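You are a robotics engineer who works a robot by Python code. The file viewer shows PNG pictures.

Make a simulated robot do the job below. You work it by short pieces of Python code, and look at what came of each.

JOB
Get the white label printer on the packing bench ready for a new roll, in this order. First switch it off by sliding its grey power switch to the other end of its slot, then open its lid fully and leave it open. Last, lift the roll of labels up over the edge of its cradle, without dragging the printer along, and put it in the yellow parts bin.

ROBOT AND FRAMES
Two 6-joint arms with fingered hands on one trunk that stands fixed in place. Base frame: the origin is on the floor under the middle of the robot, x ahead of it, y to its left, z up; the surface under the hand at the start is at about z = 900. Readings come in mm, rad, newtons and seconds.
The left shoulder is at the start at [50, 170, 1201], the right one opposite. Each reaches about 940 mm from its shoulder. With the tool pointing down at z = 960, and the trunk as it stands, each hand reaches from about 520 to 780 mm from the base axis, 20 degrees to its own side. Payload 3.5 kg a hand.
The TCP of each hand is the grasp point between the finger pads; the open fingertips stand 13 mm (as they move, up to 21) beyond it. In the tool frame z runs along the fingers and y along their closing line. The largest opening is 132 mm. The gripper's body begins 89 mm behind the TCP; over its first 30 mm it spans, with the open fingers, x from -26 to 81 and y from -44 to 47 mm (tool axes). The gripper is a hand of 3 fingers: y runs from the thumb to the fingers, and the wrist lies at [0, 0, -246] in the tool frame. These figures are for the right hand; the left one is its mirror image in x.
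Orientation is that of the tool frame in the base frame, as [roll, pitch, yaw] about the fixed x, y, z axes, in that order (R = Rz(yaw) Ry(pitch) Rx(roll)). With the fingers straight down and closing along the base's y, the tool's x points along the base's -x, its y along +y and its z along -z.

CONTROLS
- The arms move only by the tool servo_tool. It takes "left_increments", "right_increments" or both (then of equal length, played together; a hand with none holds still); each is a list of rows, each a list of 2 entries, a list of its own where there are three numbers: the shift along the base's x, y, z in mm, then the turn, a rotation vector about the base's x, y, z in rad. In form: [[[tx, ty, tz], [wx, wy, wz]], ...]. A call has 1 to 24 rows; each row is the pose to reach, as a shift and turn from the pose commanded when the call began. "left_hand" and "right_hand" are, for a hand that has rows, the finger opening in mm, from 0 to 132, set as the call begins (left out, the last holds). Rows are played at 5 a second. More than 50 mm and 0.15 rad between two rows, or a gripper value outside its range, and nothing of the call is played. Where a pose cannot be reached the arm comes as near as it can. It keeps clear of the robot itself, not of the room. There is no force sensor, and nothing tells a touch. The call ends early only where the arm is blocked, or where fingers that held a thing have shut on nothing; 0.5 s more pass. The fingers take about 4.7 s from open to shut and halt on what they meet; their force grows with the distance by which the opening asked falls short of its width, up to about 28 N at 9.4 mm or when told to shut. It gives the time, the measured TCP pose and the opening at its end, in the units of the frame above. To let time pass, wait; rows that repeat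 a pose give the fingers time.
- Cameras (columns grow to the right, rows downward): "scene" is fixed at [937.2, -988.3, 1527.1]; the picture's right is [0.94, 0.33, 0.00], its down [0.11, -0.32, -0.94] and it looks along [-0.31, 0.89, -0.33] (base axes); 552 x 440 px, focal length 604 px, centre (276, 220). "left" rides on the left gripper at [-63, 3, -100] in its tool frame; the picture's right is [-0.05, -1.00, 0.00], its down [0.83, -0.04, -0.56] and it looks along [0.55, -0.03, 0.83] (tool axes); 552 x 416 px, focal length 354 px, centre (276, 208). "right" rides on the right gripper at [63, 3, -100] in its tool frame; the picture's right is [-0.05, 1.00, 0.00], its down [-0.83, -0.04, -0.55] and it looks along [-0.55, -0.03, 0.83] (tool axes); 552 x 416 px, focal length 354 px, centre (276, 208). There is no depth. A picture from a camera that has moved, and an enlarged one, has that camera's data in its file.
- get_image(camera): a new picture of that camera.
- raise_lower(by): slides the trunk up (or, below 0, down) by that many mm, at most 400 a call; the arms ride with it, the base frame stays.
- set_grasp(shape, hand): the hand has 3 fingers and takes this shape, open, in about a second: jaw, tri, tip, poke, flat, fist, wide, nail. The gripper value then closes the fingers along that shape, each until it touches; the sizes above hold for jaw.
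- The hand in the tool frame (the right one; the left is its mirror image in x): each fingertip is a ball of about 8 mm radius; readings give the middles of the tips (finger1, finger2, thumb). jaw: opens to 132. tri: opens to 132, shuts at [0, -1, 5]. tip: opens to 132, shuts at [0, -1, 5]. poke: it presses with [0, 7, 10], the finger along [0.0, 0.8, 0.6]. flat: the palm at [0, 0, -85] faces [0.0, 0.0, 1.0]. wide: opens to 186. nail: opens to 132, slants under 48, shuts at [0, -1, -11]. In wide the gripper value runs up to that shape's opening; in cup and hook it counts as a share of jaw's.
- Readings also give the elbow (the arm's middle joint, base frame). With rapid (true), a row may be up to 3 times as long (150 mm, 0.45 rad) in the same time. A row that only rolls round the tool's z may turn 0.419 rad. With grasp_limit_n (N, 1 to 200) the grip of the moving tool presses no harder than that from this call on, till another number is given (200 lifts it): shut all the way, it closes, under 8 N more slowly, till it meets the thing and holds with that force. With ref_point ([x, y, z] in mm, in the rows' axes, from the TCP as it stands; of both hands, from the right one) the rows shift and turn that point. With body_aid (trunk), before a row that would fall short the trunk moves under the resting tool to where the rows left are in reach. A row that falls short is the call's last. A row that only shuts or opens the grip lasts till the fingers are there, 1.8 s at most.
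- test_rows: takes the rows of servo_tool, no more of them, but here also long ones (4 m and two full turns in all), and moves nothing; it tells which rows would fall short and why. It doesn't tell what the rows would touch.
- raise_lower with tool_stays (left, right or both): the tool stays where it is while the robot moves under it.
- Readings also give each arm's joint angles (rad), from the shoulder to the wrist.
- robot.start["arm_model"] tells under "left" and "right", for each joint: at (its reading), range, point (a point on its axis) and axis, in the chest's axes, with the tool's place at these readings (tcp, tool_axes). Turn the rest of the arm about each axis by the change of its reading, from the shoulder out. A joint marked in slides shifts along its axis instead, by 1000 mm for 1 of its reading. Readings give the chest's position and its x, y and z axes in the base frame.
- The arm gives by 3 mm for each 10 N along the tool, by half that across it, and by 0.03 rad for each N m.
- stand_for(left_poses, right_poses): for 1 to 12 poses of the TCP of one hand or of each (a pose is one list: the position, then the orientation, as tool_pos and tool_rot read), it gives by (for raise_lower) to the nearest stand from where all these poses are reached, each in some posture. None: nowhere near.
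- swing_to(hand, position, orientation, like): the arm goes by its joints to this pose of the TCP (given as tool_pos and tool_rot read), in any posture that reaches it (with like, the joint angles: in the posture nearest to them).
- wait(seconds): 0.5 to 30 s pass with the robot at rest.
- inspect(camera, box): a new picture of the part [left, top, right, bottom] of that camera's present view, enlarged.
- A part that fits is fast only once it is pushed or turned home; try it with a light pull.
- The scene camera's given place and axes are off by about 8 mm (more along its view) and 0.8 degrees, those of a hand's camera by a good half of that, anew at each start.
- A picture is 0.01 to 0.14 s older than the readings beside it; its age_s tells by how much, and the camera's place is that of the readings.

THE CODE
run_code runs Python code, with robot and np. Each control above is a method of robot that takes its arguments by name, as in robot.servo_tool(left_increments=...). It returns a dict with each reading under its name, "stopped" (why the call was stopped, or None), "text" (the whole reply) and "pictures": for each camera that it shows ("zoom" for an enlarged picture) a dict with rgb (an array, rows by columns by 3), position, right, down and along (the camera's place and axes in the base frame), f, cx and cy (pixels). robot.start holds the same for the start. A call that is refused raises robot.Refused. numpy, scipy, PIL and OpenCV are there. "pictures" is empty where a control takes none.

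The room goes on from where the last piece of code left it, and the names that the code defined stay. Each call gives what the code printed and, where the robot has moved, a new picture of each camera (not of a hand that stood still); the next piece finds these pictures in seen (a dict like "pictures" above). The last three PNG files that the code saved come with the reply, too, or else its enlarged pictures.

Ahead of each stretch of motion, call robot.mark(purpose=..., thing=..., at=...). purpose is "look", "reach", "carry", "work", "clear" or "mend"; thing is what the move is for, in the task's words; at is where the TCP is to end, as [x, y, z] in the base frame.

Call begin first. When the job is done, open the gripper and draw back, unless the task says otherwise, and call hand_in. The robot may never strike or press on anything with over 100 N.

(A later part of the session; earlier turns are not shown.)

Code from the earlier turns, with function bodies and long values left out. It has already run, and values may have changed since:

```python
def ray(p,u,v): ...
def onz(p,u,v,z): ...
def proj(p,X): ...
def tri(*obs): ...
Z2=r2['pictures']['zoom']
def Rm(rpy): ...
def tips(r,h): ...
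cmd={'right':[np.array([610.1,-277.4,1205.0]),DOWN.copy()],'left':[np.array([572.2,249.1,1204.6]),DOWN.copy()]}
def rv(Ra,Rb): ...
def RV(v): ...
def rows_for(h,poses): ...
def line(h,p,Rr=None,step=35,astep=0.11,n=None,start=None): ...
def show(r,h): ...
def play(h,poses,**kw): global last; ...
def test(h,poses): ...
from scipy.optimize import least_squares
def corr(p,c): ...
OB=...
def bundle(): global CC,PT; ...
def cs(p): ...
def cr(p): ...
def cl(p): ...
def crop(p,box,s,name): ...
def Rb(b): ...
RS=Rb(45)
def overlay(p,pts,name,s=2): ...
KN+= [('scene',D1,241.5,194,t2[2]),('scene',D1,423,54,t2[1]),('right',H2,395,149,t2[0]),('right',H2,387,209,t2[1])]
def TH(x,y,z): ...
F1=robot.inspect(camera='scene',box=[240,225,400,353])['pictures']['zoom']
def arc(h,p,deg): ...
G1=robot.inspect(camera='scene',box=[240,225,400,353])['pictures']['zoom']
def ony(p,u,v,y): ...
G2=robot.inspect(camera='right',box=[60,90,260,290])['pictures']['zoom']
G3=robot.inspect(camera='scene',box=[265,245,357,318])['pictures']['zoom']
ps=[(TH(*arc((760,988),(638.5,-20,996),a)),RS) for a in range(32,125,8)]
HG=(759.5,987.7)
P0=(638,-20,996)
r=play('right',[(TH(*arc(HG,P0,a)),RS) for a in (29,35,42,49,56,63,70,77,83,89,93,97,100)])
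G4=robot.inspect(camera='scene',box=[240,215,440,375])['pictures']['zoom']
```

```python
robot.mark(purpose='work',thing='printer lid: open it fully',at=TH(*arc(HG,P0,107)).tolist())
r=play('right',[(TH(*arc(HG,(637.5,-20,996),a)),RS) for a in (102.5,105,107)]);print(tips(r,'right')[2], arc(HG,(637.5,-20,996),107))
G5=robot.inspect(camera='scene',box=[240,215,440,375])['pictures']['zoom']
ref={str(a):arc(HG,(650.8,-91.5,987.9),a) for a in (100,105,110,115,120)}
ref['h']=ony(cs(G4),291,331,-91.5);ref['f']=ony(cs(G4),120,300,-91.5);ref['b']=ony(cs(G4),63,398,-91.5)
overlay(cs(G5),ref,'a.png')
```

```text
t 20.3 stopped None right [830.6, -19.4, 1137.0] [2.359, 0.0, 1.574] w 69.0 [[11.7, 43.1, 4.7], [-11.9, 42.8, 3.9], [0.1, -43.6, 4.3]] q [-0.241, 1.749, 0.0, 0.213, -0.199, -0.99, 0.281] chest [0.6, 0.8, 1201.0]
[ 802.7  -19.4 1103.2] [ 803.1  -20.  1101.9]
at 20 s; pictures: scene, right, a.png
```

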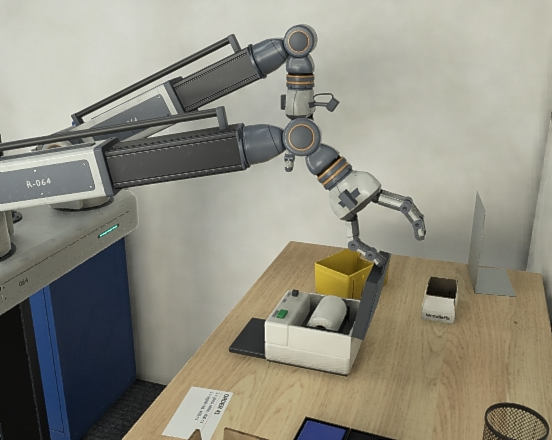

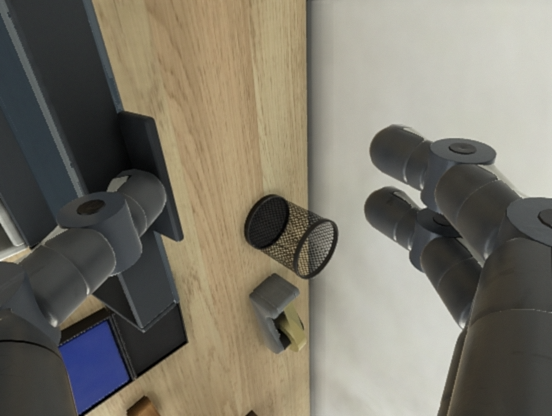

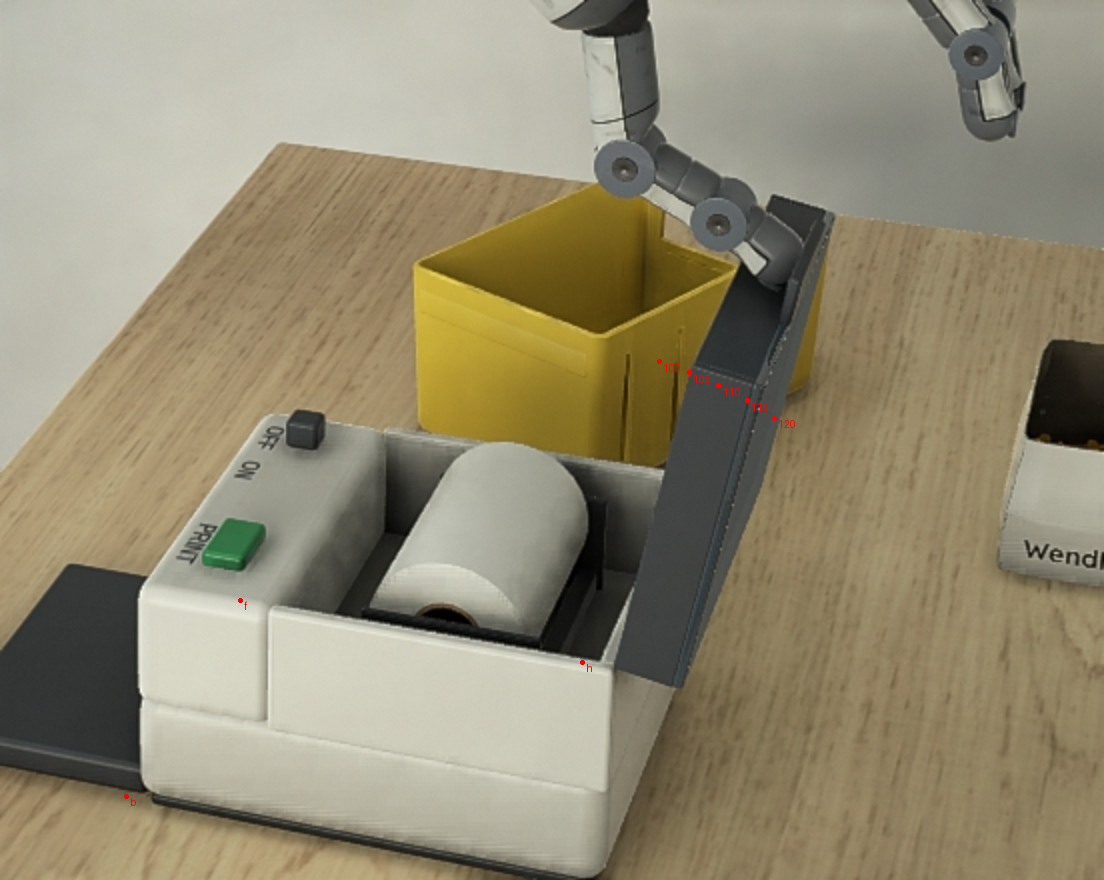

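```python
g=cs(G5)
h_=ony(g,306.5,334.5,-91.5);f_=ony(g,346,183,-91.5);print(h_,f_,np.degrees(np.arctan2(f_[2]-h_[2],-(f_[0]-h_[0]))))
G6=robot.inspect(camera='scene',box=[280,275,372,348])['pictures']['zoom']
for half in (40,45,50,55):
    print(half,ony(g,220,281.5,-22-half),ony(g,257,221.5,-22+half),ony(g,260,316,-22-half),ony(g,294,257,-22+half))
RL=Rb(82)
pr0=cmd['right'][0]
def bez(P,n):
    P=[np.array(p,float) for p in P];out=[]
    for i in range(1,n+1):
        t=i/n;s=0.4*t+0.6*(3*t*t-2*t**3);Q=P
        while len(Q)>1: Q=[a+(b-a)*s for a,b in zip(Q,Q[1:])]
        out.append((Q[0],s))
    return out
n=15
psR=[(p,RS) for p,s in bez([pr0,pr0+[-45,0,55],[720,-120,1190],[670,-290,1180]],n)]
psL=line('left',[698,-20,1085],RL,n=n)
test('right',psR);test('left',psL)
for (a,_),(b,_) in zip(psR,psL): print(a,b)
```

```text
[769.5 -91.5 987.1] [ 788.5  -91.5 1095. ] 99.98191803578317
40 [705.6 -62.  997.2] [ 710.7   18.  1002.7] [733.  -62.  976.9] [737.8  18.  979.8]
45 [ 706.8  -67.  1000.1] [ 709.6   23.  1000.1] [734.1 -67.  979.9] [736.8  23.  977.1]
50 [ 708.1  -72.  1003. ] [708.5  28.  997.4] [735.2 -72.  982.8] [735.8  28.  974.4]
55 [ 709.3  -77.  1005.9] [707.4  33.  994.8] [736.3 -77.  985.8] [734.8  33.  971.6]
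every row is in reach
right fingertips at the last pose, as now bent (base frame): [[703.0, -278.0, 1208.0], [703.0, -302.0, 1208.0], [641.0, -290.0, 1147.0]]
left hand would fall short: row 10, 11, 12, 13, 14, 15 (row 10: the arm would meet the other arm; short by 24.0 mm and 0.122 rad; no clear posture reaches the last pose from here; it does with the tool turned by [-0.367, -0.367, -0.052] rad about the base axes; with body_aid the robot looks for a place from which the rows are in reach)
left fingertips at the last pose, as now bent (base frame): [[770.0, -32.0, 1092.0], [770.0, -8.0, 1091.0], [622.0, -20.0, 1071.0]]
[ 827.1  -20.7 1140.8] [ 577.2  238.4 1199.9]
[ 820.3  -22.4 1147.9] [ 583.6  224.6 1193.7]
[ 811.4  -26.3 1155.6] [ 591.3  208.2 1186.4]
[ 800.7  -33.5 1163.3] [ 600.   189.6 1178.2]
[ 788.3  -44.6 1170.3] [ 609.5  169.4 1169.2]
[ 774.7  -60.1 1176.1] [ 619.5  147.9 1159.6]
[ 760.2  -79.9 1180.4] [ 629.9  125.8 1149.8]
[ 745.4 -103.9 1183.3] [ 640.3  103.3 1139.8]
[ 730.7 -131.3 1184.8] [ 650.7   81.2 1130. ]
[ 716.6 -161.  1185.1] [ 660.7   59.7 1120.4]
[ 703.7 -191.7 1184.6] [ 670.2   39.5 1111.4]
[ 692.3 -221.7 1183.6] [ 678.9   20.9 1103.2]
[ 682.7 -249.4 1182.3] [ 686.6    4.5 1095.9]
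[ 675.2 -272.8 1181. ] [ 693.    -9.3 1089.7]
[ 670. -290. 1180.] [ 698.  -20. 1085.]
at 20 s; pictures: scene, 065_zoom.png
```

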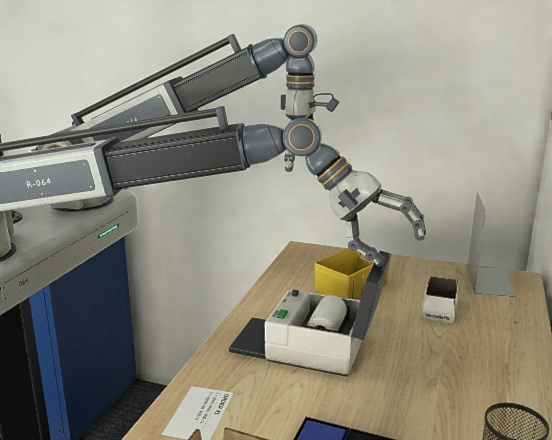

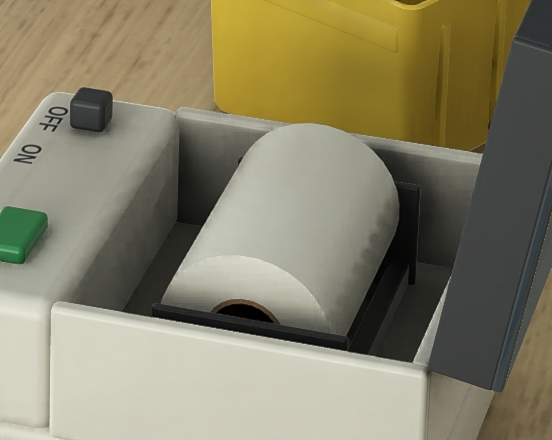

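```python
psR=[(p,RS) for p,s in bez([pr0,pr0+[-45,0,55],[720,-120,1190],[670,-290,1180]],12)]
robot.mark(purpose='clear',thing='printer lid, left fully open',at=[670,-290,1180])
r=play('right',psR)
psL=line('left',[699,-21,1060],RL,n=15)
t=robot.test_rows(left_increments=rows_for('left',psL))['text'];print(t)
if t.startswith('every'):
    robot.mark(purpose='reach',thing='roll of labels',at=[709,-22,975])
    r=play('left',psL,left_hand=72);print(tips(r,'left'))
I1=robot.inspect(camera='scene',box=[240,215,440,375])['pictures']['zoom']
```

```text
t 23.0 stopped None right [668.7, -290.4, 1181.7] [2.354, 0.0, 1.574] w 69.2 [[11.7, 43.1, 4.7], [-11.9, 42.8, 3.9], [0.1, -43.6, 4.3]] q [0.265, 1.897, 0.0, 0.065, 0.211, -1.136, -0.281] chest [0.9, 0.4, 1201.0]
every row is in reach
left fingertips at the last pose, as now bent (base frame): [[771.0, -33.0, 1067.0], [771.0, -9.0, 1066.0], [623.0, -21.0, 1046.0]]
t 27.0 stopped None left [696.3, -20.6, 1061.9] [2.999, 0.005, 1.569] w 72.5 [[-12.6, 43.7, 6.4], [11.6, 44.3, 6.1], [0.8, -45.3, 3.7]] q [-0.3, 1.735, 0.0, 0.227, -0.033, -1.597, 0.295] chest [1.0, 0.0, 1201.0]
[[ 740.4  -33.3 1061.8]
 [ 741.    -9.1 1062.1]
 [ 652.   -19.8 1051.8]]
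at 27 s; pictures: scene, right, left, 072_zoom.png
```

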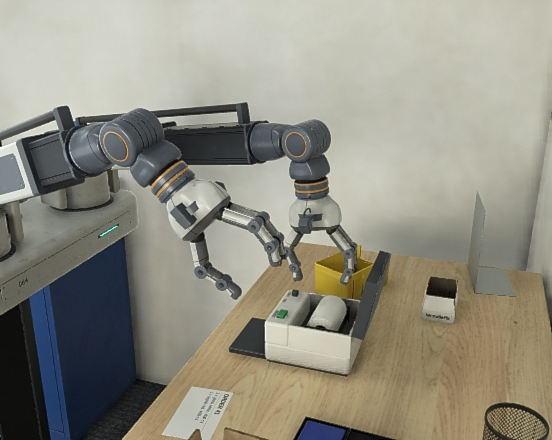

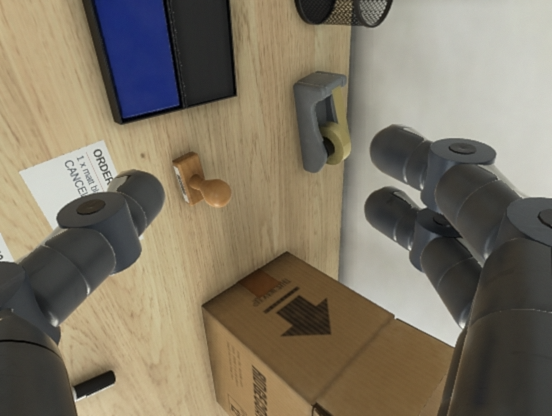

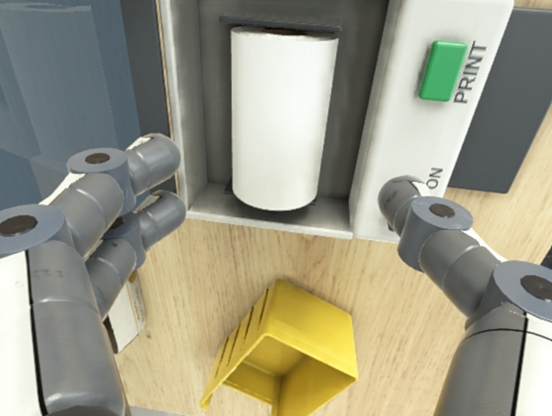

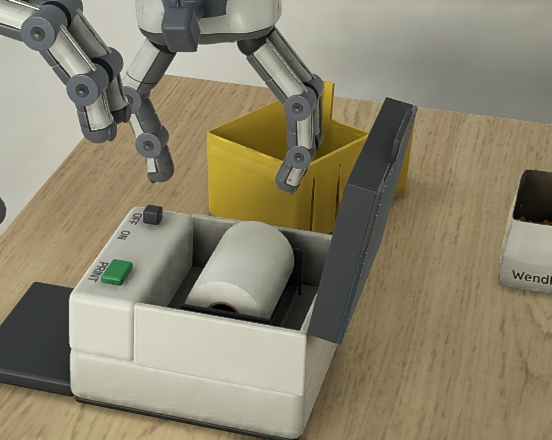

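```python
S4=dict(seen);r_4=last;H4=S4['left']
J1=robot.inspect(camera='left',box=[130,0,462,250])['pictures']['zoom']
J2=robot.inspect(camera='left',box=[180,266,380,416])['pictures']['zoom']
overlay(cl(J1),{},'a.png');overlay(cl(J2),{},'b.png')
J3=robot.inspect(camera='scene',box=[275,255,385,343])['pictures']['zoom']
t4=tips(r_4,'left')
overlay(cs(J3),{str(i):list(t)+[8] for i,t in enumerate(t4)},'c.png')
```

```text
at 27 s; pictures: a.png, b.png, c.png
```

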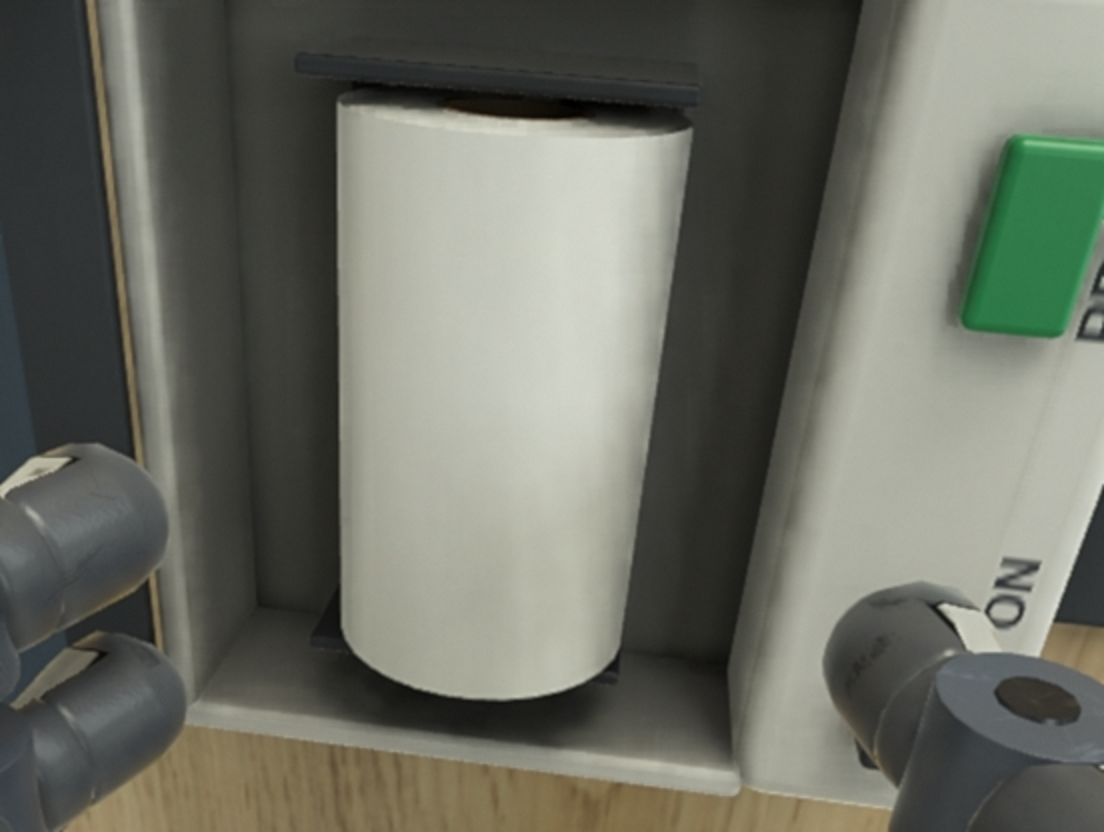

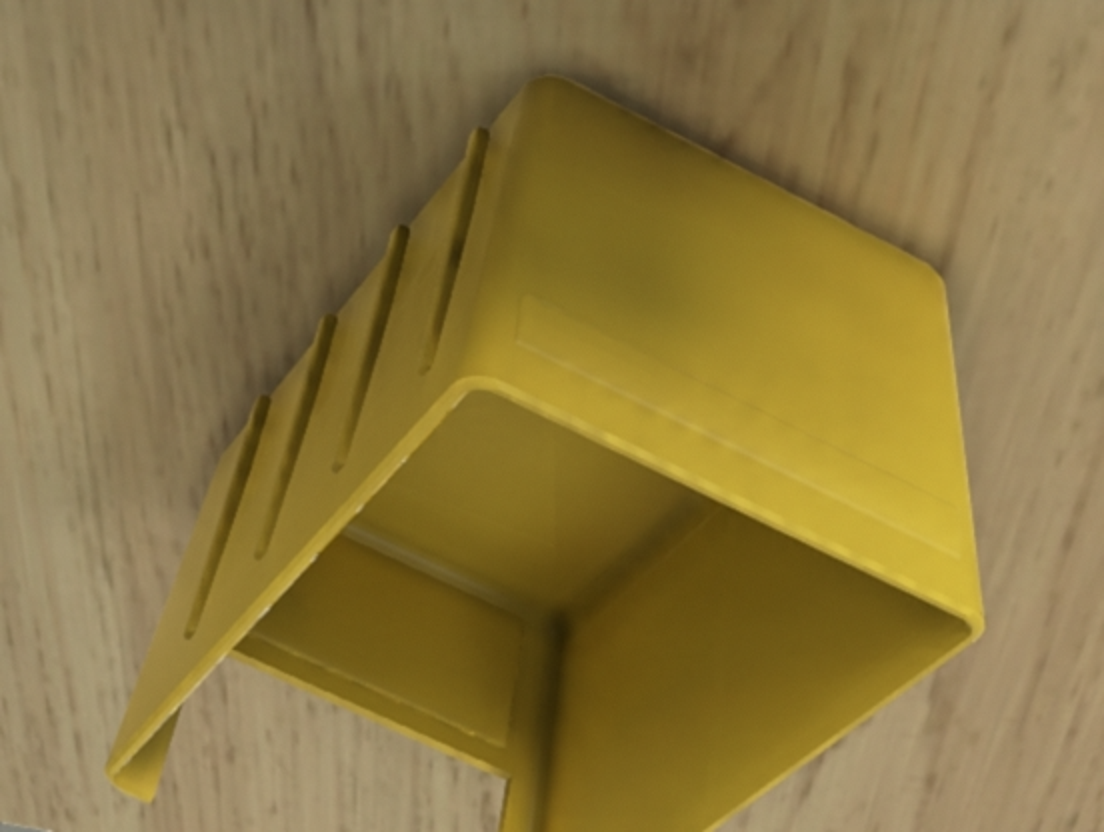

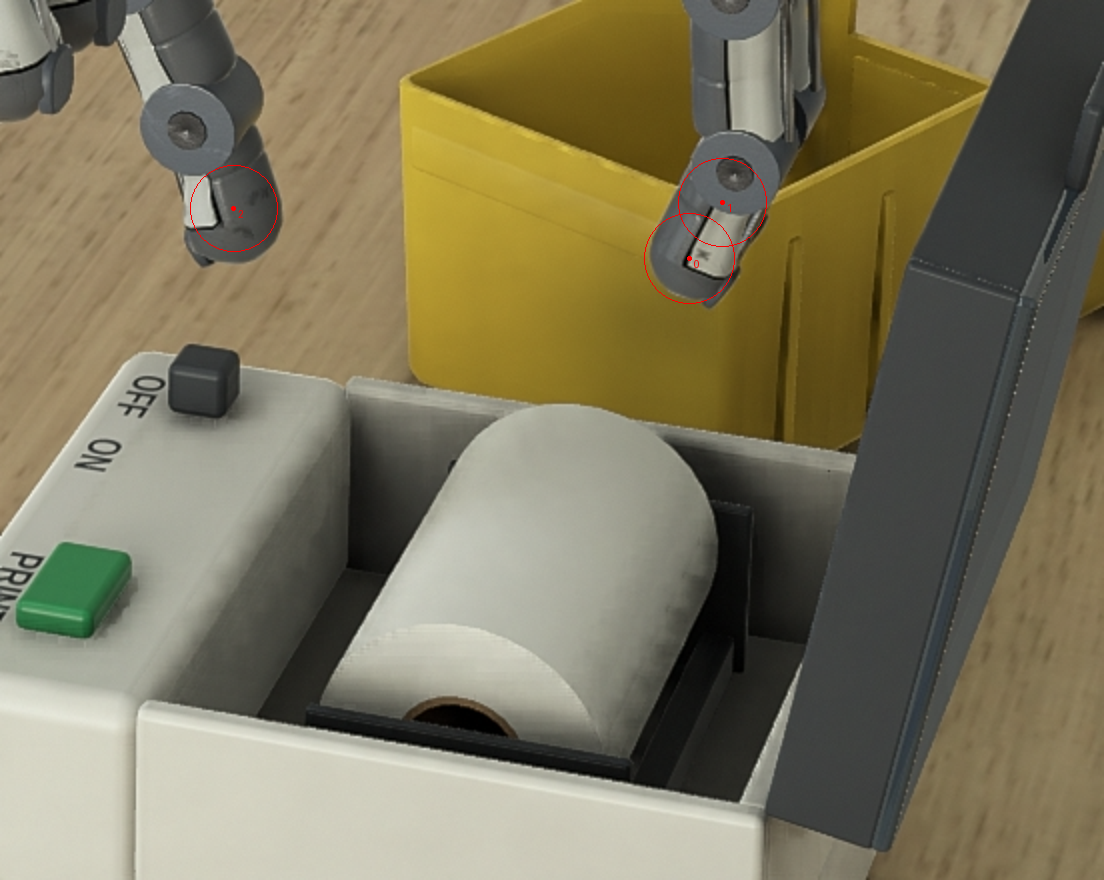

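```python
OB['green2']=[('scene',J3,75/2,581/2),('left',J1,1040/2,237/2)]
OB['ON2']=[('scene',J3,98/2,455/2),('left',J1,1016/2,594/2)]
OB['wall_fl']=[('scene',J3,349/2,378/2),('left',J1,738/2,795/2)]
OB['pl_rf']=[('scene',J3,308/2,706/2),('left',J1,699/2,97/2)]
OB['pl_rb']=[('scene',J3,632/2,764/2),('left',J1,296/2,65/2)]
OB['pl_lb']=[('scene',J3,752/2,508/2),('left',J1,312/2,642/2)]
OB['binA']=[('scene',Z2,61,169),('left',J2,980/2,628/2)]
OB['binB']=[('scene',Z2,261,247),('left',J2,478/2,383/2)]
OB['binC']=[('scene',Z2,514,124),('left',J2,109/2,773/2)]
OB['binlip']=[('scene',Z2,331,140),('left',J2,508/2,778/2)]
KN+=[('scene',J3,238/2,217/2,t4[2]),('scene',J3,693/2,258/2,t4[0])]
bundle()
# cylinder fit: silhouettes
sil=[(cl(J1),u/2,v/2) for u,v in [(337,130),(339,380),(341,620),(689,150),(655,400),(622,640)]]+[(cs(J3),u/2,v/2) for u,v in [(340,665),(400,560),(460,455),(635,735),(670,665),(705,595)]]
endR=[(cl(J1),u/2,v/2) for u,v in [(400,121),(500,133),(600,137),(660,134)]]+[(cs(J3),u/2,v/2) for u,v in [(440,624),(520,645),(575,700),(380,634)]]
endL=[(cl(J1),u/2,v/2) for u,v in [(400,685),(490,701),(570,688)]]+[(cs(J3),u/2,v/2) for u,v in [(570,404),(650,428),(705,490),(500,419)]]
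def f(x):
    cx,cz,rad,yr,yl,k=x;a=np.array([k,1,0]);a/=np.linalg.norm(a);c=np.array([cx,-22,cz]);o_=[]
    for p,u,v in sil:
        o,d=ray(p,u,v);nn=np.cross(d,a);nn/=np.linalg.norm(nn);o_.append(abs((c-o)@nn)-rad)
    for E,y in ((endR,yr),(endL,yl)):
        for p,u,v in E:
            o,d=ray(p,u,v);ph=np.linspace(0,2*np.pi,2000);e1=np.cross(a,[0,0,1])
            Q=c+a*(y+22)+rad*(np.outer(np.cos(ph),e1)+np.outer(np.sin(ph),[0,0,1]))
            Q=Q[Q[:,2]>cz]
            o_.append(np.linalg.norm(np.cross(Q-o,d),axis=1).min())
    return o_
s=least_squares(f,[709,971,28,-67,23,0],diff_step=None,x_scale=[1,1,1,1,1,.01]);print(s.x,s.x[5],np.array(s.fun))
print('front wall',[onz(cl(J1),u/2,v/2,987) for u,v in [(890,50),(750,700)]],'back wall inner',[onz(cl(J1),u/2,v/2,987) for u,v in [(143,50),(190,690)]])
print([proj(cl(J1),t)*2 for t in t4])
```

```text
cost 32.5813150997749
scene [-2.8 -4.2 -3.7] [-10.2   9.2   0.8]
right [2.4 0.8 0.8] [-0.6  2.2  9.2]
left [-1.3 -0.4 -8.9] [ 2.1  2.8 -2.1]
green [624.  -58.5 992.3] [0.4 0.4 0.8] [[1.3, -2.4], [-0.0, -0.5], [-0.2, 0.4]]
tab_fr [ 634.3  -46.5 1009.5] [0.4 0.4 0.7] [[-0.5, -1.1], [-0.0, 1.3], [-1.1, 0.2]]
tab_fl [ 635.1    2.5 1008.8] [0.4 0.3 0.8] [[2.2, 0.1], [0.3, 0.4], [-0.3, 0.3]]
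lid_fr [ 649.9  -91.3 1009. ] [0.3 0.4 0.6] [[-1.2, 0.7], [-0.5, 1.0], [0.6, 0.8], [-1.4, -0.1]]
knob_fr [618.   -4.  996.4] [0.3 0.3 0.8] [[0.2, 3.9], [2.4, 1.7], [-0.4, 0.8]]
knob_fl [617.9   7.8 995.9] [0.3 0.3 0.8] [[1.7, 3.1], [1.9, -1.2], [0.4, 0.4]]
ON [610.2  -2.5 986.9] [0.3 0.3 0.9] [[3.0, -0.2], [0.0, -4.4], [1.1, -0.2]]
O [610.6  29.3 986.3] [0.4 0.4 0.9] [[0.4, 2.8], [0.3, -2.5], [0.6, 0.4], [1.1, -0.6]]
PRINT [610.4 -57.8 986.6] [0.4 0.4 1. ] [[0.2, -0.0], [-0.0, -0.0]]
T [612.4 -68.7 989.1] [0.4 0.4 0.9] [[0.0, 0.2], [-0.1, -0.3]]
tray [527.   39.4 912.3] [0.7 0.9 1.3] [[-1.6, -0.7], [-0.1, -1.0]]
tablecorner [479.9 493.1 900.9] [2.3 3.5 4.3] [[0.6, 0.2], [0.0, 0.2]]
o41 [ 592.8 -194.   903.6] [0.6 0.8 1.1] [[0.0, -0.3], [-0.9, -0.4], [2.3, -0.1], [-0.3, -0.5]]
lid_br [ 760.2  -92.7 1008.9] [0.9 0.9 0.8] [[-0.7, 0.4], [1.1, -0.9]]
green2 [632.8 -55.7 990. ] [0.8 1.  1.4] [[-0.7, -0.2], [-0.1, -0.0]]
ON2 [618.4   0.8 985.5] [0.9 1.4 1.7] [[-2.0, -0.7], [-0.3, -0.0]]
wall_fl [655.7  50.9 983.8] [0.8 2.2 2.1] [[0.6, -0.0], [0.1, -0.0]]
pl_rf [681.6 -68.7 980. ] [0.6 0.9 1.4] [[0.5, 0.0], [0.1, -0.0]]
pl_rb [741.  -68.7 979.4] [0.7 1.  1.3] [[-0.1, 0.0], [-0.0, 0.0]]
pl_lb [741.   30.4 979.9] [0.7 1.7 1.7] [[-0.7, 0.4], [-0.1, 0.1]]
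binA [621.9 216.9 973. ] [2.1 8.1 4.8] [[-0.2, 0.0], [-0.0, 0.0]]
binB [708.2 172.  974.4] [0.8 4.  2.7] [[0.5, -0.5], [0.1, -0.1]]
binC [777.  310.1 974.2] [1.1 5.3 2.6] [[-0.5, 1.7], [-0.1, 0.3]]
binlip [699.7 350.5 940.5] [1.3 8.5 4.2] [[0.1, -0.3], [0.0, -0.1]]
[708.8 972.2  26.8 -64.6  26.3   0. ] 0.00480669947608594 [ 0.4  0.4  0.4 -0.1  0.2  0.4 -0.2 -0.1  0.1 -0.5 -0.3 -0.   0.1  0.1
  0.   0.   0.1  0.1  0.7  0.2  0.4  0.1  0.1  0.5  0.   0.   0.3]
front wall [array([657.7, -76.7, 987. ]), array([657.8,  27. , 987. ])] back wall inner [array([761.3, -69.9, 987. ]), array([763.7,  40.3, 987. ])]
[array([ 98.9, 513.7]), array([118.8, 703.8]), array([903.1, 672.7])]
at 27 s; pictures: none, as the robot has not moved
```

```python
Rl=Rm(r_4['left_tool_rot']);pl=np.array(r_4['left_tool_pos'])
for n,(p,u,v,y) in dict(thK=(J3,93.5,65,-30.3),fK=(J3,367,87,-43.5),thT=(J3,119,108.5,-19.8),fT=(J3,346.5,129,-33.3),thK2=(I1,135,103,-31),fK2=(I1,298,107,-44)).items():
    X=ony(cs(p),u,v,y);print(n,X,Rl.T@(X-pl))
zb=974
bc=[onz(cs(Z2),u,v,zb) for u,v in [(58,169),(261,250),(517,123),(320,56)]];print(bc,np.mean(bc,0))
bl=[onz(cl(J2),u/2,v/2,zb) for u,v in [(995,628),(475,370),(98,773)]];print(bl,(bl[0]+bl[2])/2)
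d=bl[2]-bl[1];print(np.degrees(np.arctan2(d[0],d[1])),np.linalg.norm(d),np.linalg.norm(bl[0]-bl[1]))
d=bc[2]-bc[1];print(np.degrees(np.arctan2(d[0],d[1])),np.linalg.norm(d),np.linalg.norm(bc[0]-bc[1]))
print('bottom',[onz(cl(J2),u/2,v/2,903) for u,v in [(545,68),(945,272)]])
RV90=Rb(90)
RB=RV([0,0,np.radians(-27)])@RV90
test('left',[([709,-19.5,1020],RV90),([709,-19.5,976],RV90),([709,-19.5,1060],RV90),([700,263,1060],RB),([700,263,940],RB)])
```

```text
thK [ 645.7  -30.3 1071.6] [ -9.8 -48.7 -16.7]
fK [ 749.2  -43.5 1084.4] [-22.9  55.6 -14.6]
thT [ 652.5  -19.8 1050.4] [  0.8 -44.9   5.1]
fT [ 740.6  -33.3 1062.1] [-12.6  43.9   6.1]
thK2 [ 636.5  -31.  1101.4] [-10.7 -53.6 -47.5]
fK2 [ 747.4  -44.  1119.4] [-23.6  58.8 -49.5]
[array([621.5, 214.3, 974. ]), array([708.4, 169.9, 974. ]), array([777.8, 313.7, 974. ]), array([692.3, 356. , 974. ])] [700.  263.5 974. ]
[array([619.9, 214.6, 974. ]), array([708.8, 169.5, 974. ]), array([779.3, 311. , 974. ])] [699.6 262.8 974. ]
26.479349713532244 158.1073794373639 99.71613059826747
25.747222011238183 159.6814713584824 97.66751151945468
bottom [array([707.1, 172.4, 903. ]), array([626. , 211.5, 903. ])]
every row is in reach
left fingertips at the last pose, as now bent (base frame): [[732.0, 232.0, 935.0], [743.0, 253.0, 935.0], [658.0, 283.0, 937.0]]
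at 27 s; pictures: scene
```

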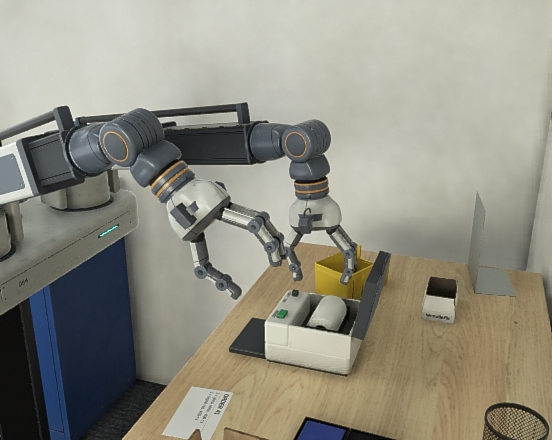

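```python
RE=RV([0,0,-np.pi/2])@RV90
RBIN=RV([0,0,np.radians(-26)])@RE
print(RE)
psL=line('left',[710,-20,1020],RE,n=14)
t=robot.test_rows(left_increments=rows_for('left',psL+[([711,-20,994],RE),([711,-20,1070],RE),([703,268,1060],RBIN),([703,268,952],RBIN)]))['text'];print(t)
if t.startswith('every'):
    robot.mark(purpose='reach',thing='roll of labels, by its two ends',at=[709,-19.5,995])
    r=play('left',psL,left_hand=98);print(tips(r,'left'))
    K1=robot.inspect(camera='scene',box=[275,255,385,343])['pictures']['zoom']
    overlay(cs(K1),{str(i):list(t)+[8] for i,t in enumerate(tips(r,'left'))},'c.png')
```

```text
[[ 1.  0.  0.]
 [ 0. -1. -0.]
 [ 0.  0. -1.]]
every row is in reach
left fingertips at the last pose, as now bent (base frame): [[671.0, 233.0, 947.0], [693.0, 223.0, 947.0], [721.0, 308.0, 949.0]]
t 30.3 stopped None left [708.2, -20.3, 1021.1] [3.138, 0.01, 0.003] w 96.6 [[-11.1, 56.6, 6.7], [11.7, 56.8, 5.3], [-0.6, -57.8, 4.2]] q [-0.279, 1.669, 0.0, 0.269, 0.005, -1.676, -1.288] chest [1.1, 0.1, 1201.0]
[[ 697.2  -77.  1014.7]
 [ 720.   -77.1 1015.9]
 [ 707.4   37.5 1016.7]]
at 30 s; pictures: scene, left, c.png
```

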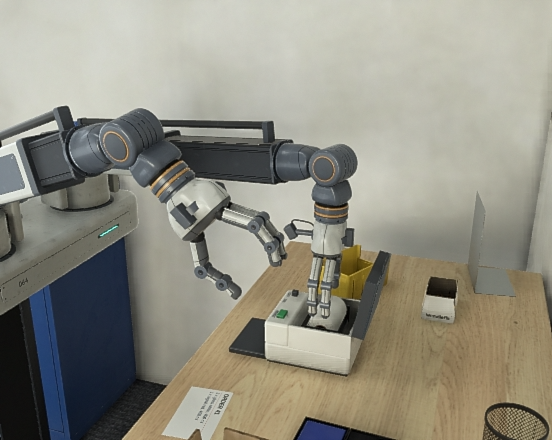

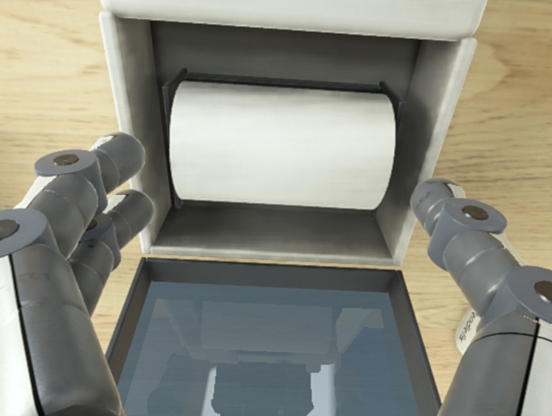

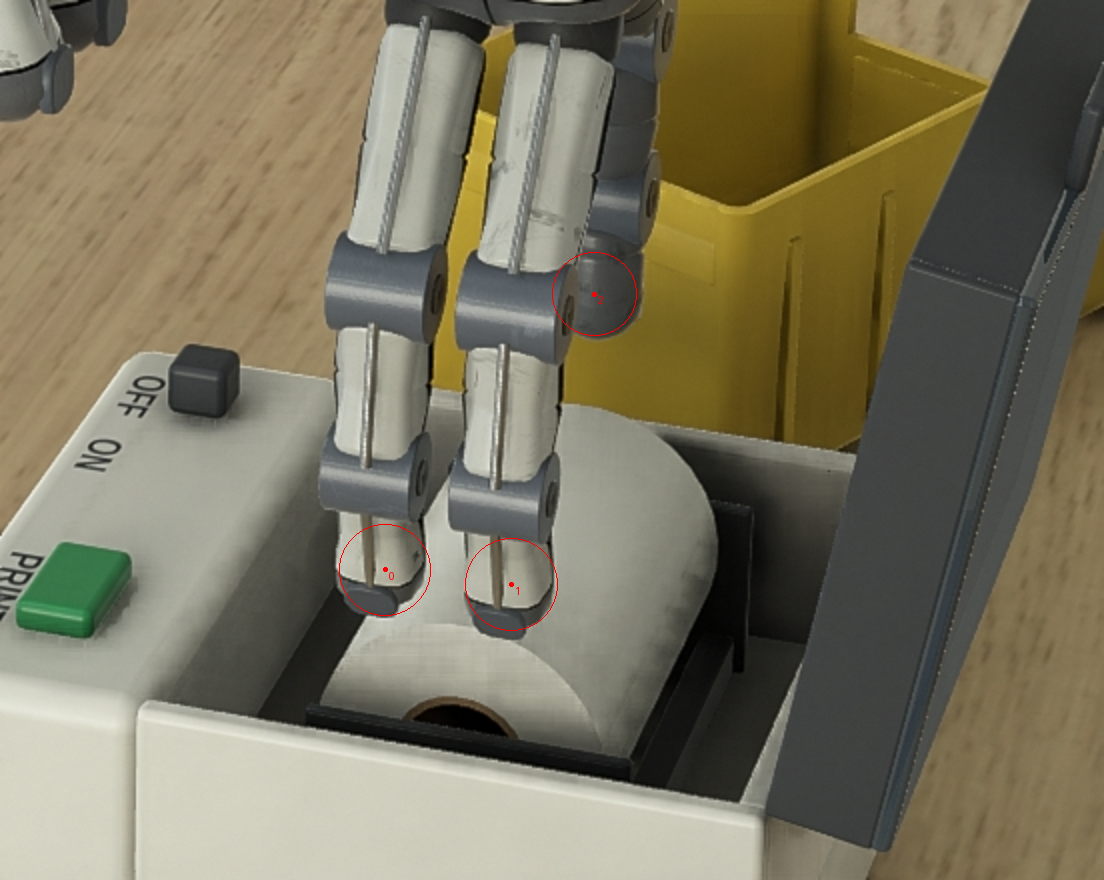

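```python
S5=dict(seen);r_5=last
K2=robot.inspect(camera='left',box=[90,10,470,296])['pictures']['zoom']
pts={str(i):list(t)+[8] for i,t in enumerate(tips(r_5,'left'))}
for n in ('pl_rf','pl_rb','pl_lb','wall_fl'): pts[n]=PT[n]
for j,y in enumerate((-64.6,26.3)):
    for a in range(30,211,20): pts[' '*(j*30+a//10)]=[708.8+26.8*np.cos(np.radians(a)),y,972.2+26.8*np.sin(np.radians(a))]
overlay(cl(K2),pts,'a.png')
```

```text
at 30 s; pictures: a.png
```

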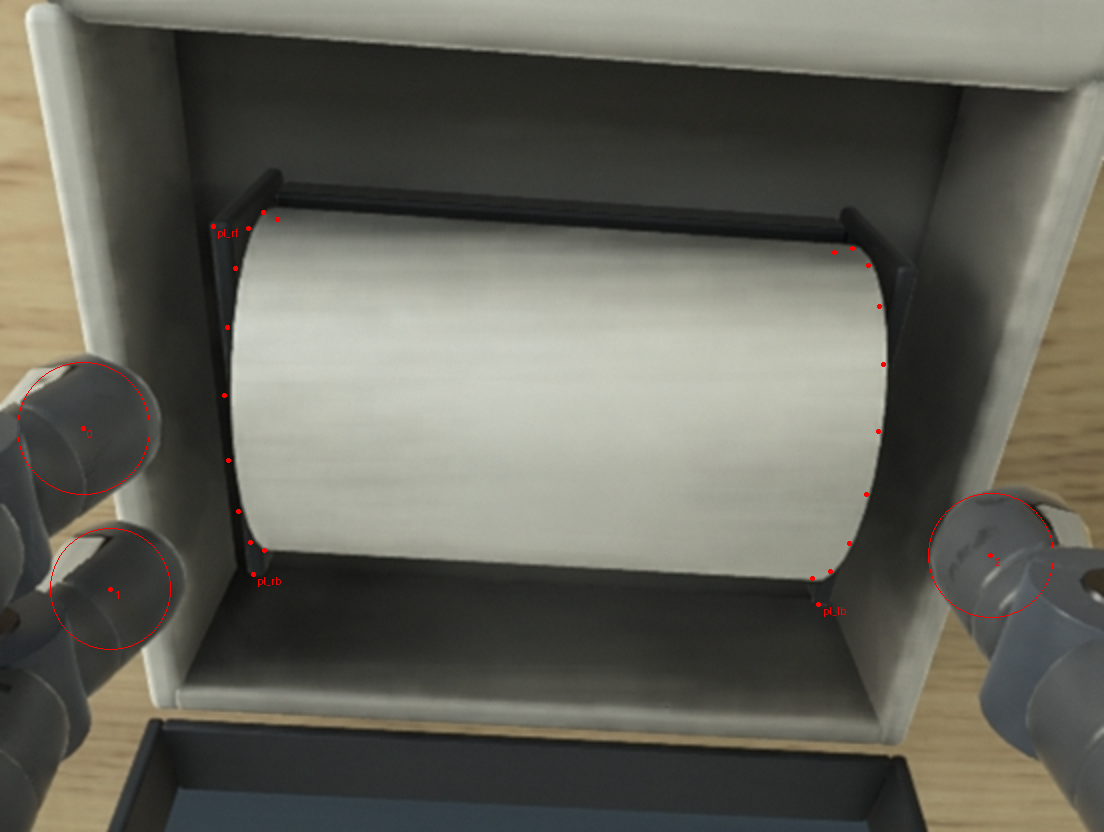

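```python
G=np.array([710.8,-19.4,994.5])
robot.mark(purpose='reach',thing='roll of labels, by its two ends',at=[709,-19.5,995])
r=play('left',[([710.6,-19.5,1014],RE),([710.8,-19.4,1006],RE),([710.8,-19.4,999],RE),(G,RE)]);print(tips(r,'left'))
if r['stopped'] is None and r['left_tool_pos'][2]<998:
    r=play('left',[(G,RE)],left_hand=0,grasp_limit_n=16);print(tips(r,'left'))
K3=robot.inspect(camera='scene',box=[275,255,385,343])['pictures']['zoom']
overlay(cs(K3),{n:PT[n] for n in ('pl_rf','pl_rb','pl_lb','wall_fl','green2')},'c.png')
```

```text
t 31.3 stopped None left [709.2, -19.8, 997.9] [3.14, 0.01, 0.001] w 96.6 [[-11.1, 56.6, 6.7], [11.7, 56.8, 5.3], [-0.6, -57.8, 4.2]] q [-0.278, 1.635, 0.0, 0.267, 0.005, -1.642, -1.29] chest [1.0, 0.0, 1201.1]
[[698.1 -76.4 991.4]
 [720.9 -76.6 992.6]
 [708.5  38.  993.6]]
t 32.8 stopped None left [710.1, -18.6, 996.0] [3.14, 0.01, 0.001] w 82.9 [[-12.4, 48.6, 4.7], [12.2, 49.2, 5.2], [-0.7, -52.2, 3.4]] q [-0.278, 1.634, 0.0, 0.267, 0.003, -1.641, -1.29] chest [1.1, 0.0, 1201.0]
[[697.7 -67.2 991.5]
 [722.3 -67.8 990.8]
 [709.3  33.6 992.5]]
at 33 s; pictures: scene, left, c.png
```

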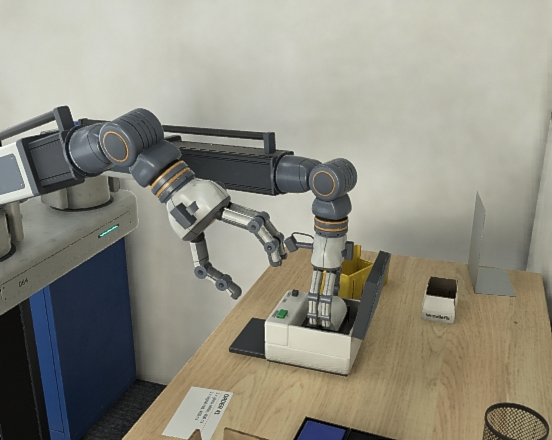

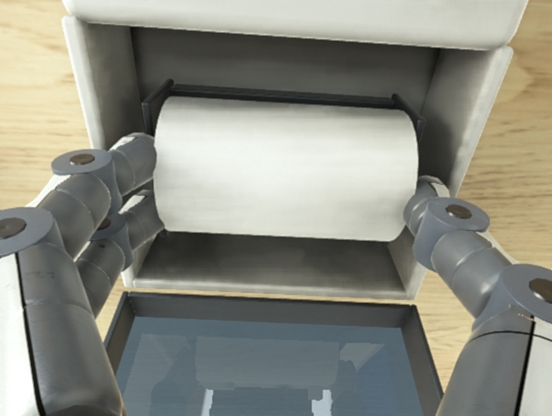

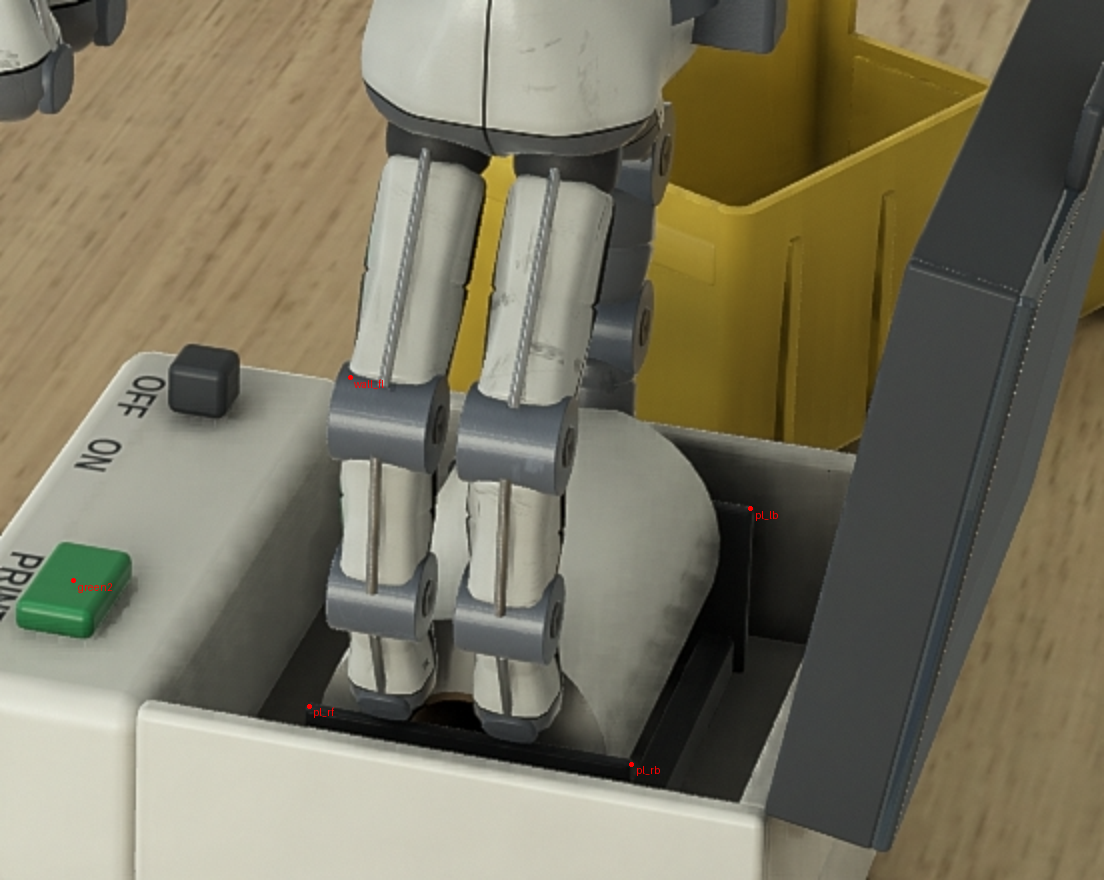

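```python
S6=dict(seen);r_6=last
robot.mark(purpose='carry',thing='roll of labels: lift it over the edge of its cradle',at=[710,-19,1020])
r=play('left',[(G+[0,0,z],RE) for z in (3,8,15,24)]);print(tips(r,'left'))
K4=robot.inspect(camera='scene',box=[275,255,385,343])['pictures']['zoom']
overlay(cs(K4),{n:PT[n] for n in ('pl_rf','pl_rb','pl_lb','wall_fl','green2')},'c.png')
```

```text
t 34.1 stopped None left [708.7, -20.0, 1019.7] [3.138, 0.01, 0.001] w 83.2 [[-12.1, 49.4, 5.3], [12.2, 50.0, 5.2], [-0.7, -52.2, 3.4]] q [-0.278, 1.667, 0.0, 0.269, 0.005, -1.674, -1.29] chest [1.2, 0.0, 1201.0]
[[ 696.6  -69.4 1014.7]
 [ 720.9  -70.  1014.6]
 [ 707.9   32.2 1016.1]]
at 34 s; pictures: scene, left, c.png
```

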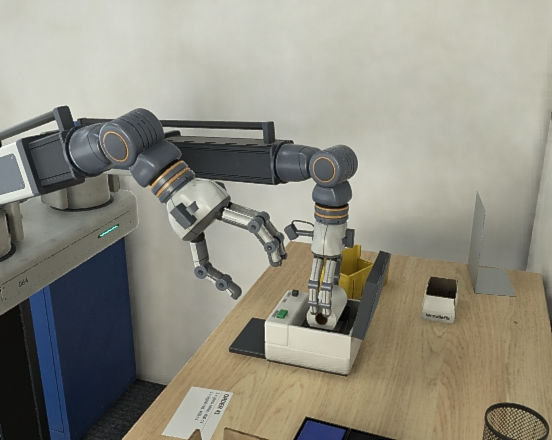

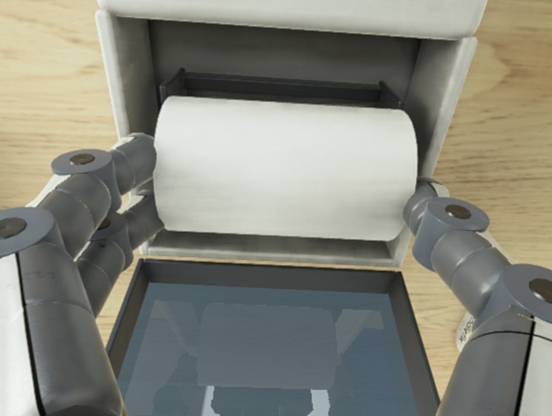

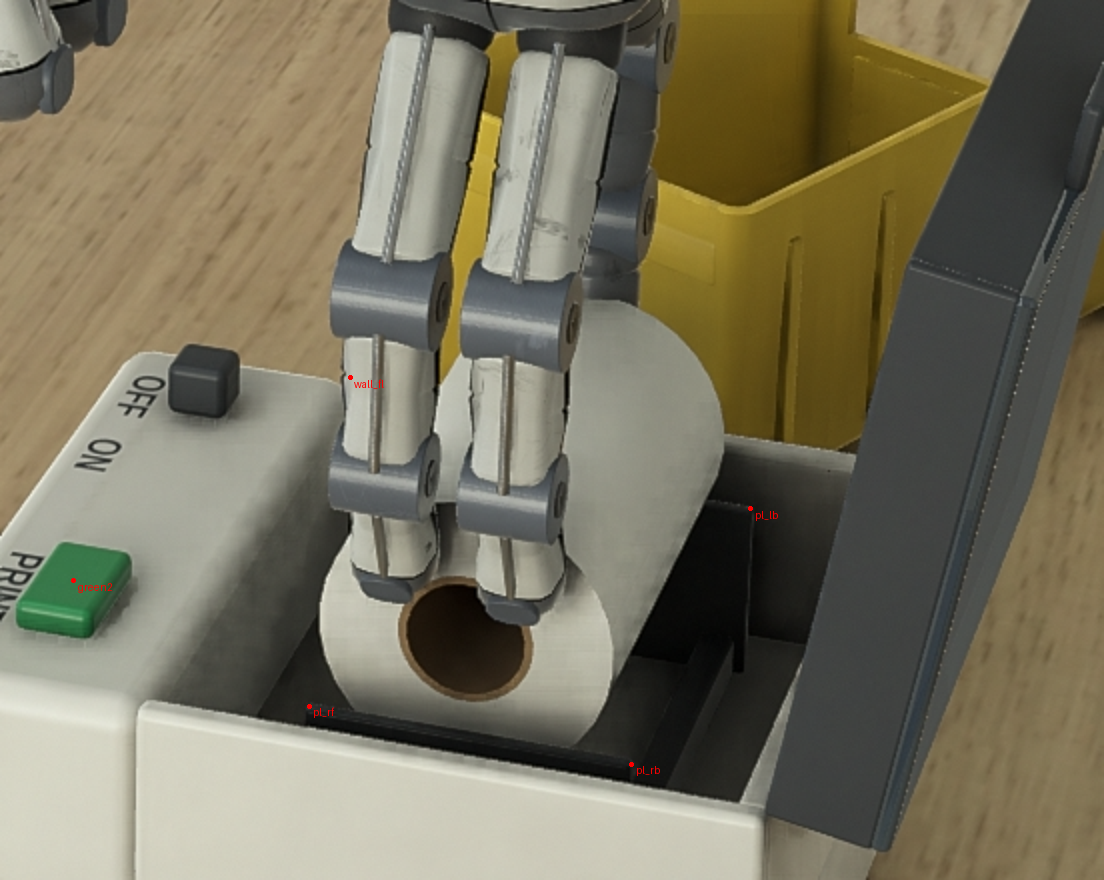

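```python
robot.mark(purpose='carry',thing='roll of labels, to the yellow parts bin',at=[702,268,958])
ps=[(G+[0,0,33],RE),(G+[0,0,45],RE)]
p0=G+[0,0,45]
P=[p0,p0+[-3,0,45],[704,120,1075],[703.5,268,1085],[703.5,268,1035]]
P=[np.array(p,float) for p in P];n=15
for i in range(1,n+1):
    s=i/n;Q=P
    while len(Q)>1: Q=[a+(b-a)*s for a,b in zip(Q,Q[1:])]
    u=np.clip((s-0.15)/0.8,0,1);u=3*u*u-2*u**3
    ps.append((Q[0],RV([0,0,np.radians(-26*u)])@RE))
for p,_ in ps: print(p)
t=robot.test_rows(left_increments=rows_for('left',ps))['text'];print(t)
if t.startswith('every'):
    r=play('left',ps);print(tips(r,'left'))
    M1=robot.inspect(camera='scene',box=[290,200,420,304])['pictures']['zoom']
    overlay(cs(M1),{str(i):list(t)+[8] for i,t in enumerate(tips(r,'left'))},'c.png')
```

```text
[ 710.8  -19.4 1027.5]
[ 710.8  -19.4 1039.5]
[ 710.   -15.8 1050.1]
[ 709.2   -5.8 1058.3]
[ 708.3    9.8 1064.5]
[ 707.5   30.  1069.1]
[ 706.8   53.8 1072.2]
[ 706.1   80.3 1074.2]
[ 705.5  108.4 1075.1]
[ 705.   137.1 1075. ]
[ 704.5  165.3 1073.8]
[ 704.2  192.2 1071.5]
[ 703.9  216.6 1068. ]
[ 703.7  237.4 1062.9]
[ 703.6  253.7 1056. ]
[ 703.5  264.2 1046.8]
[ 703.5  268.  1035. ]
every row is in reach
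left fingertips at the last pose, as now bent (base frame): [[669.0, 228.0, 1031.0], [690.0, 217.0, 1031.0], [724.0, 314.0, 1032.0]]
t 38.3 stopped None left [702.2, 269.6, 1035.3] [3.137, 0.009, -0.451] w 83.2 [[-11.4, 49.2, 5.9], [12.2, 50.0, 5.2], [-0.7, -52.2, 3.4]] q [0.148, 1.695, 0.0, 0.246, -0.002, -1.703, -2.173] chest [1.2, 0.5, 1201.0]
[[ 670.4  230.3 1029.7]
 [ 691.3  219.3 1030.2]
 [ 724.3  316.9 1031.7]]
at 38 s; pictures: scene, left, c.png
```

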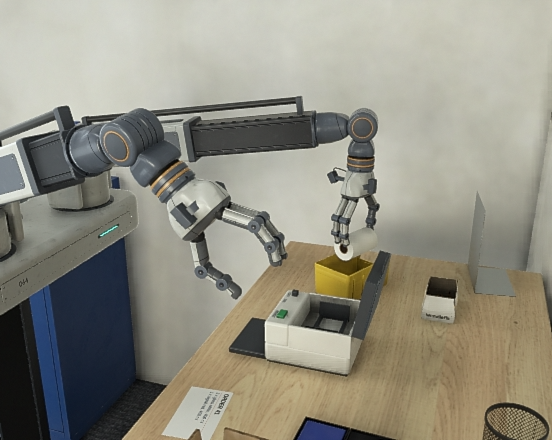

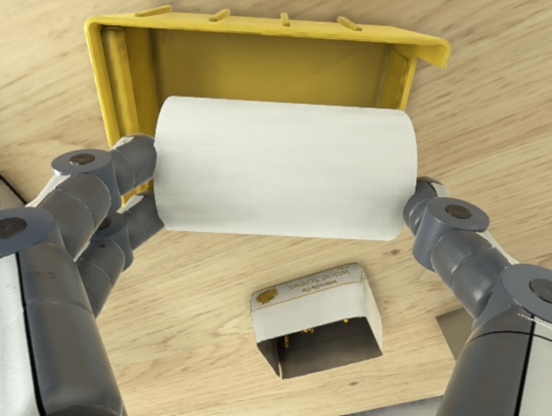

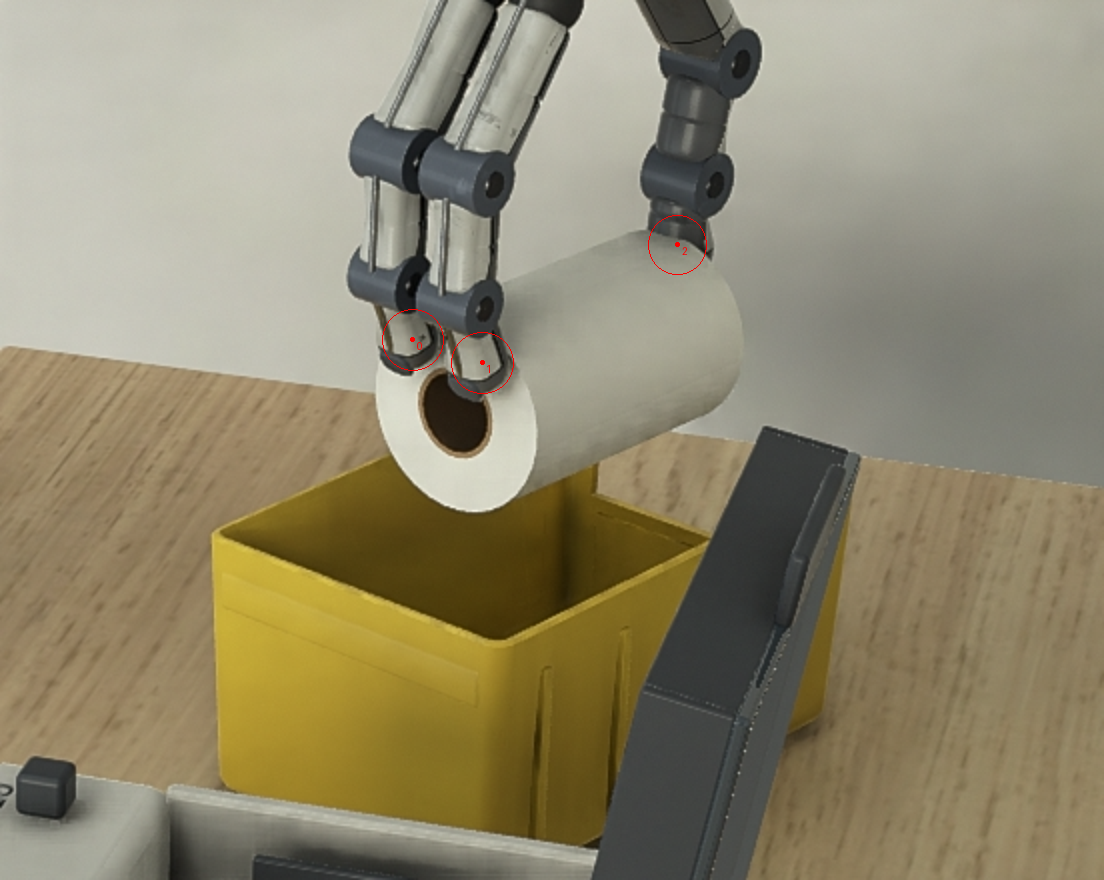

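```python
S7=dict(seen);r_7=last;H7=S7['left']
Rl=Rm(r_7['left_tool_rot']);pl=np.array(r_7['left_tool_pos'])
a=tri((cs(Z2),61,169),(cl(J2),490,314),(cl(H7),86,20));print(a,Rl.T@(a[0]-pl))
d=tri((cs(Z2),318,58),(cl(H7),449,43));print(d,Rl.T@(d[0]-pl))
l=tri((cs(Z2),331,140),(cl(J2),254,389),(cl(H7),418,58));print(l,Rl.T@(l[0]-pl))
for n in ('binB','binC'): print(n,Rl.T@(PT[n]-pl))
overlay(cl(H7),{n:PT[n] for n in ('binA','binB','binC','binlip')},'a.png')
```

```text
(array([622.9, 213.4, 974.9]), [array([ 0.1, -0.7]), array([-0.8, -1.1]), array([-0.4, -0.7])]) [-46.4  84.9  61.2]
(array([691.8, 354. , 973.8]), [array([-0.3,  0.1]), array([0.2, 0.2])]) [-45.6 -71.7  61.6]
(array([700.6, 348.5, 941.8]), [array([ 1.7, -1. ]), array([-2.4,  0.1]), array([-1.7, -3. ])]) [-35.  -70.8  93.5]
binB [48.4 85.  60.9]
binC [ 50.2 -69.3  60.3]
at 38 s; pictures: a.png
```

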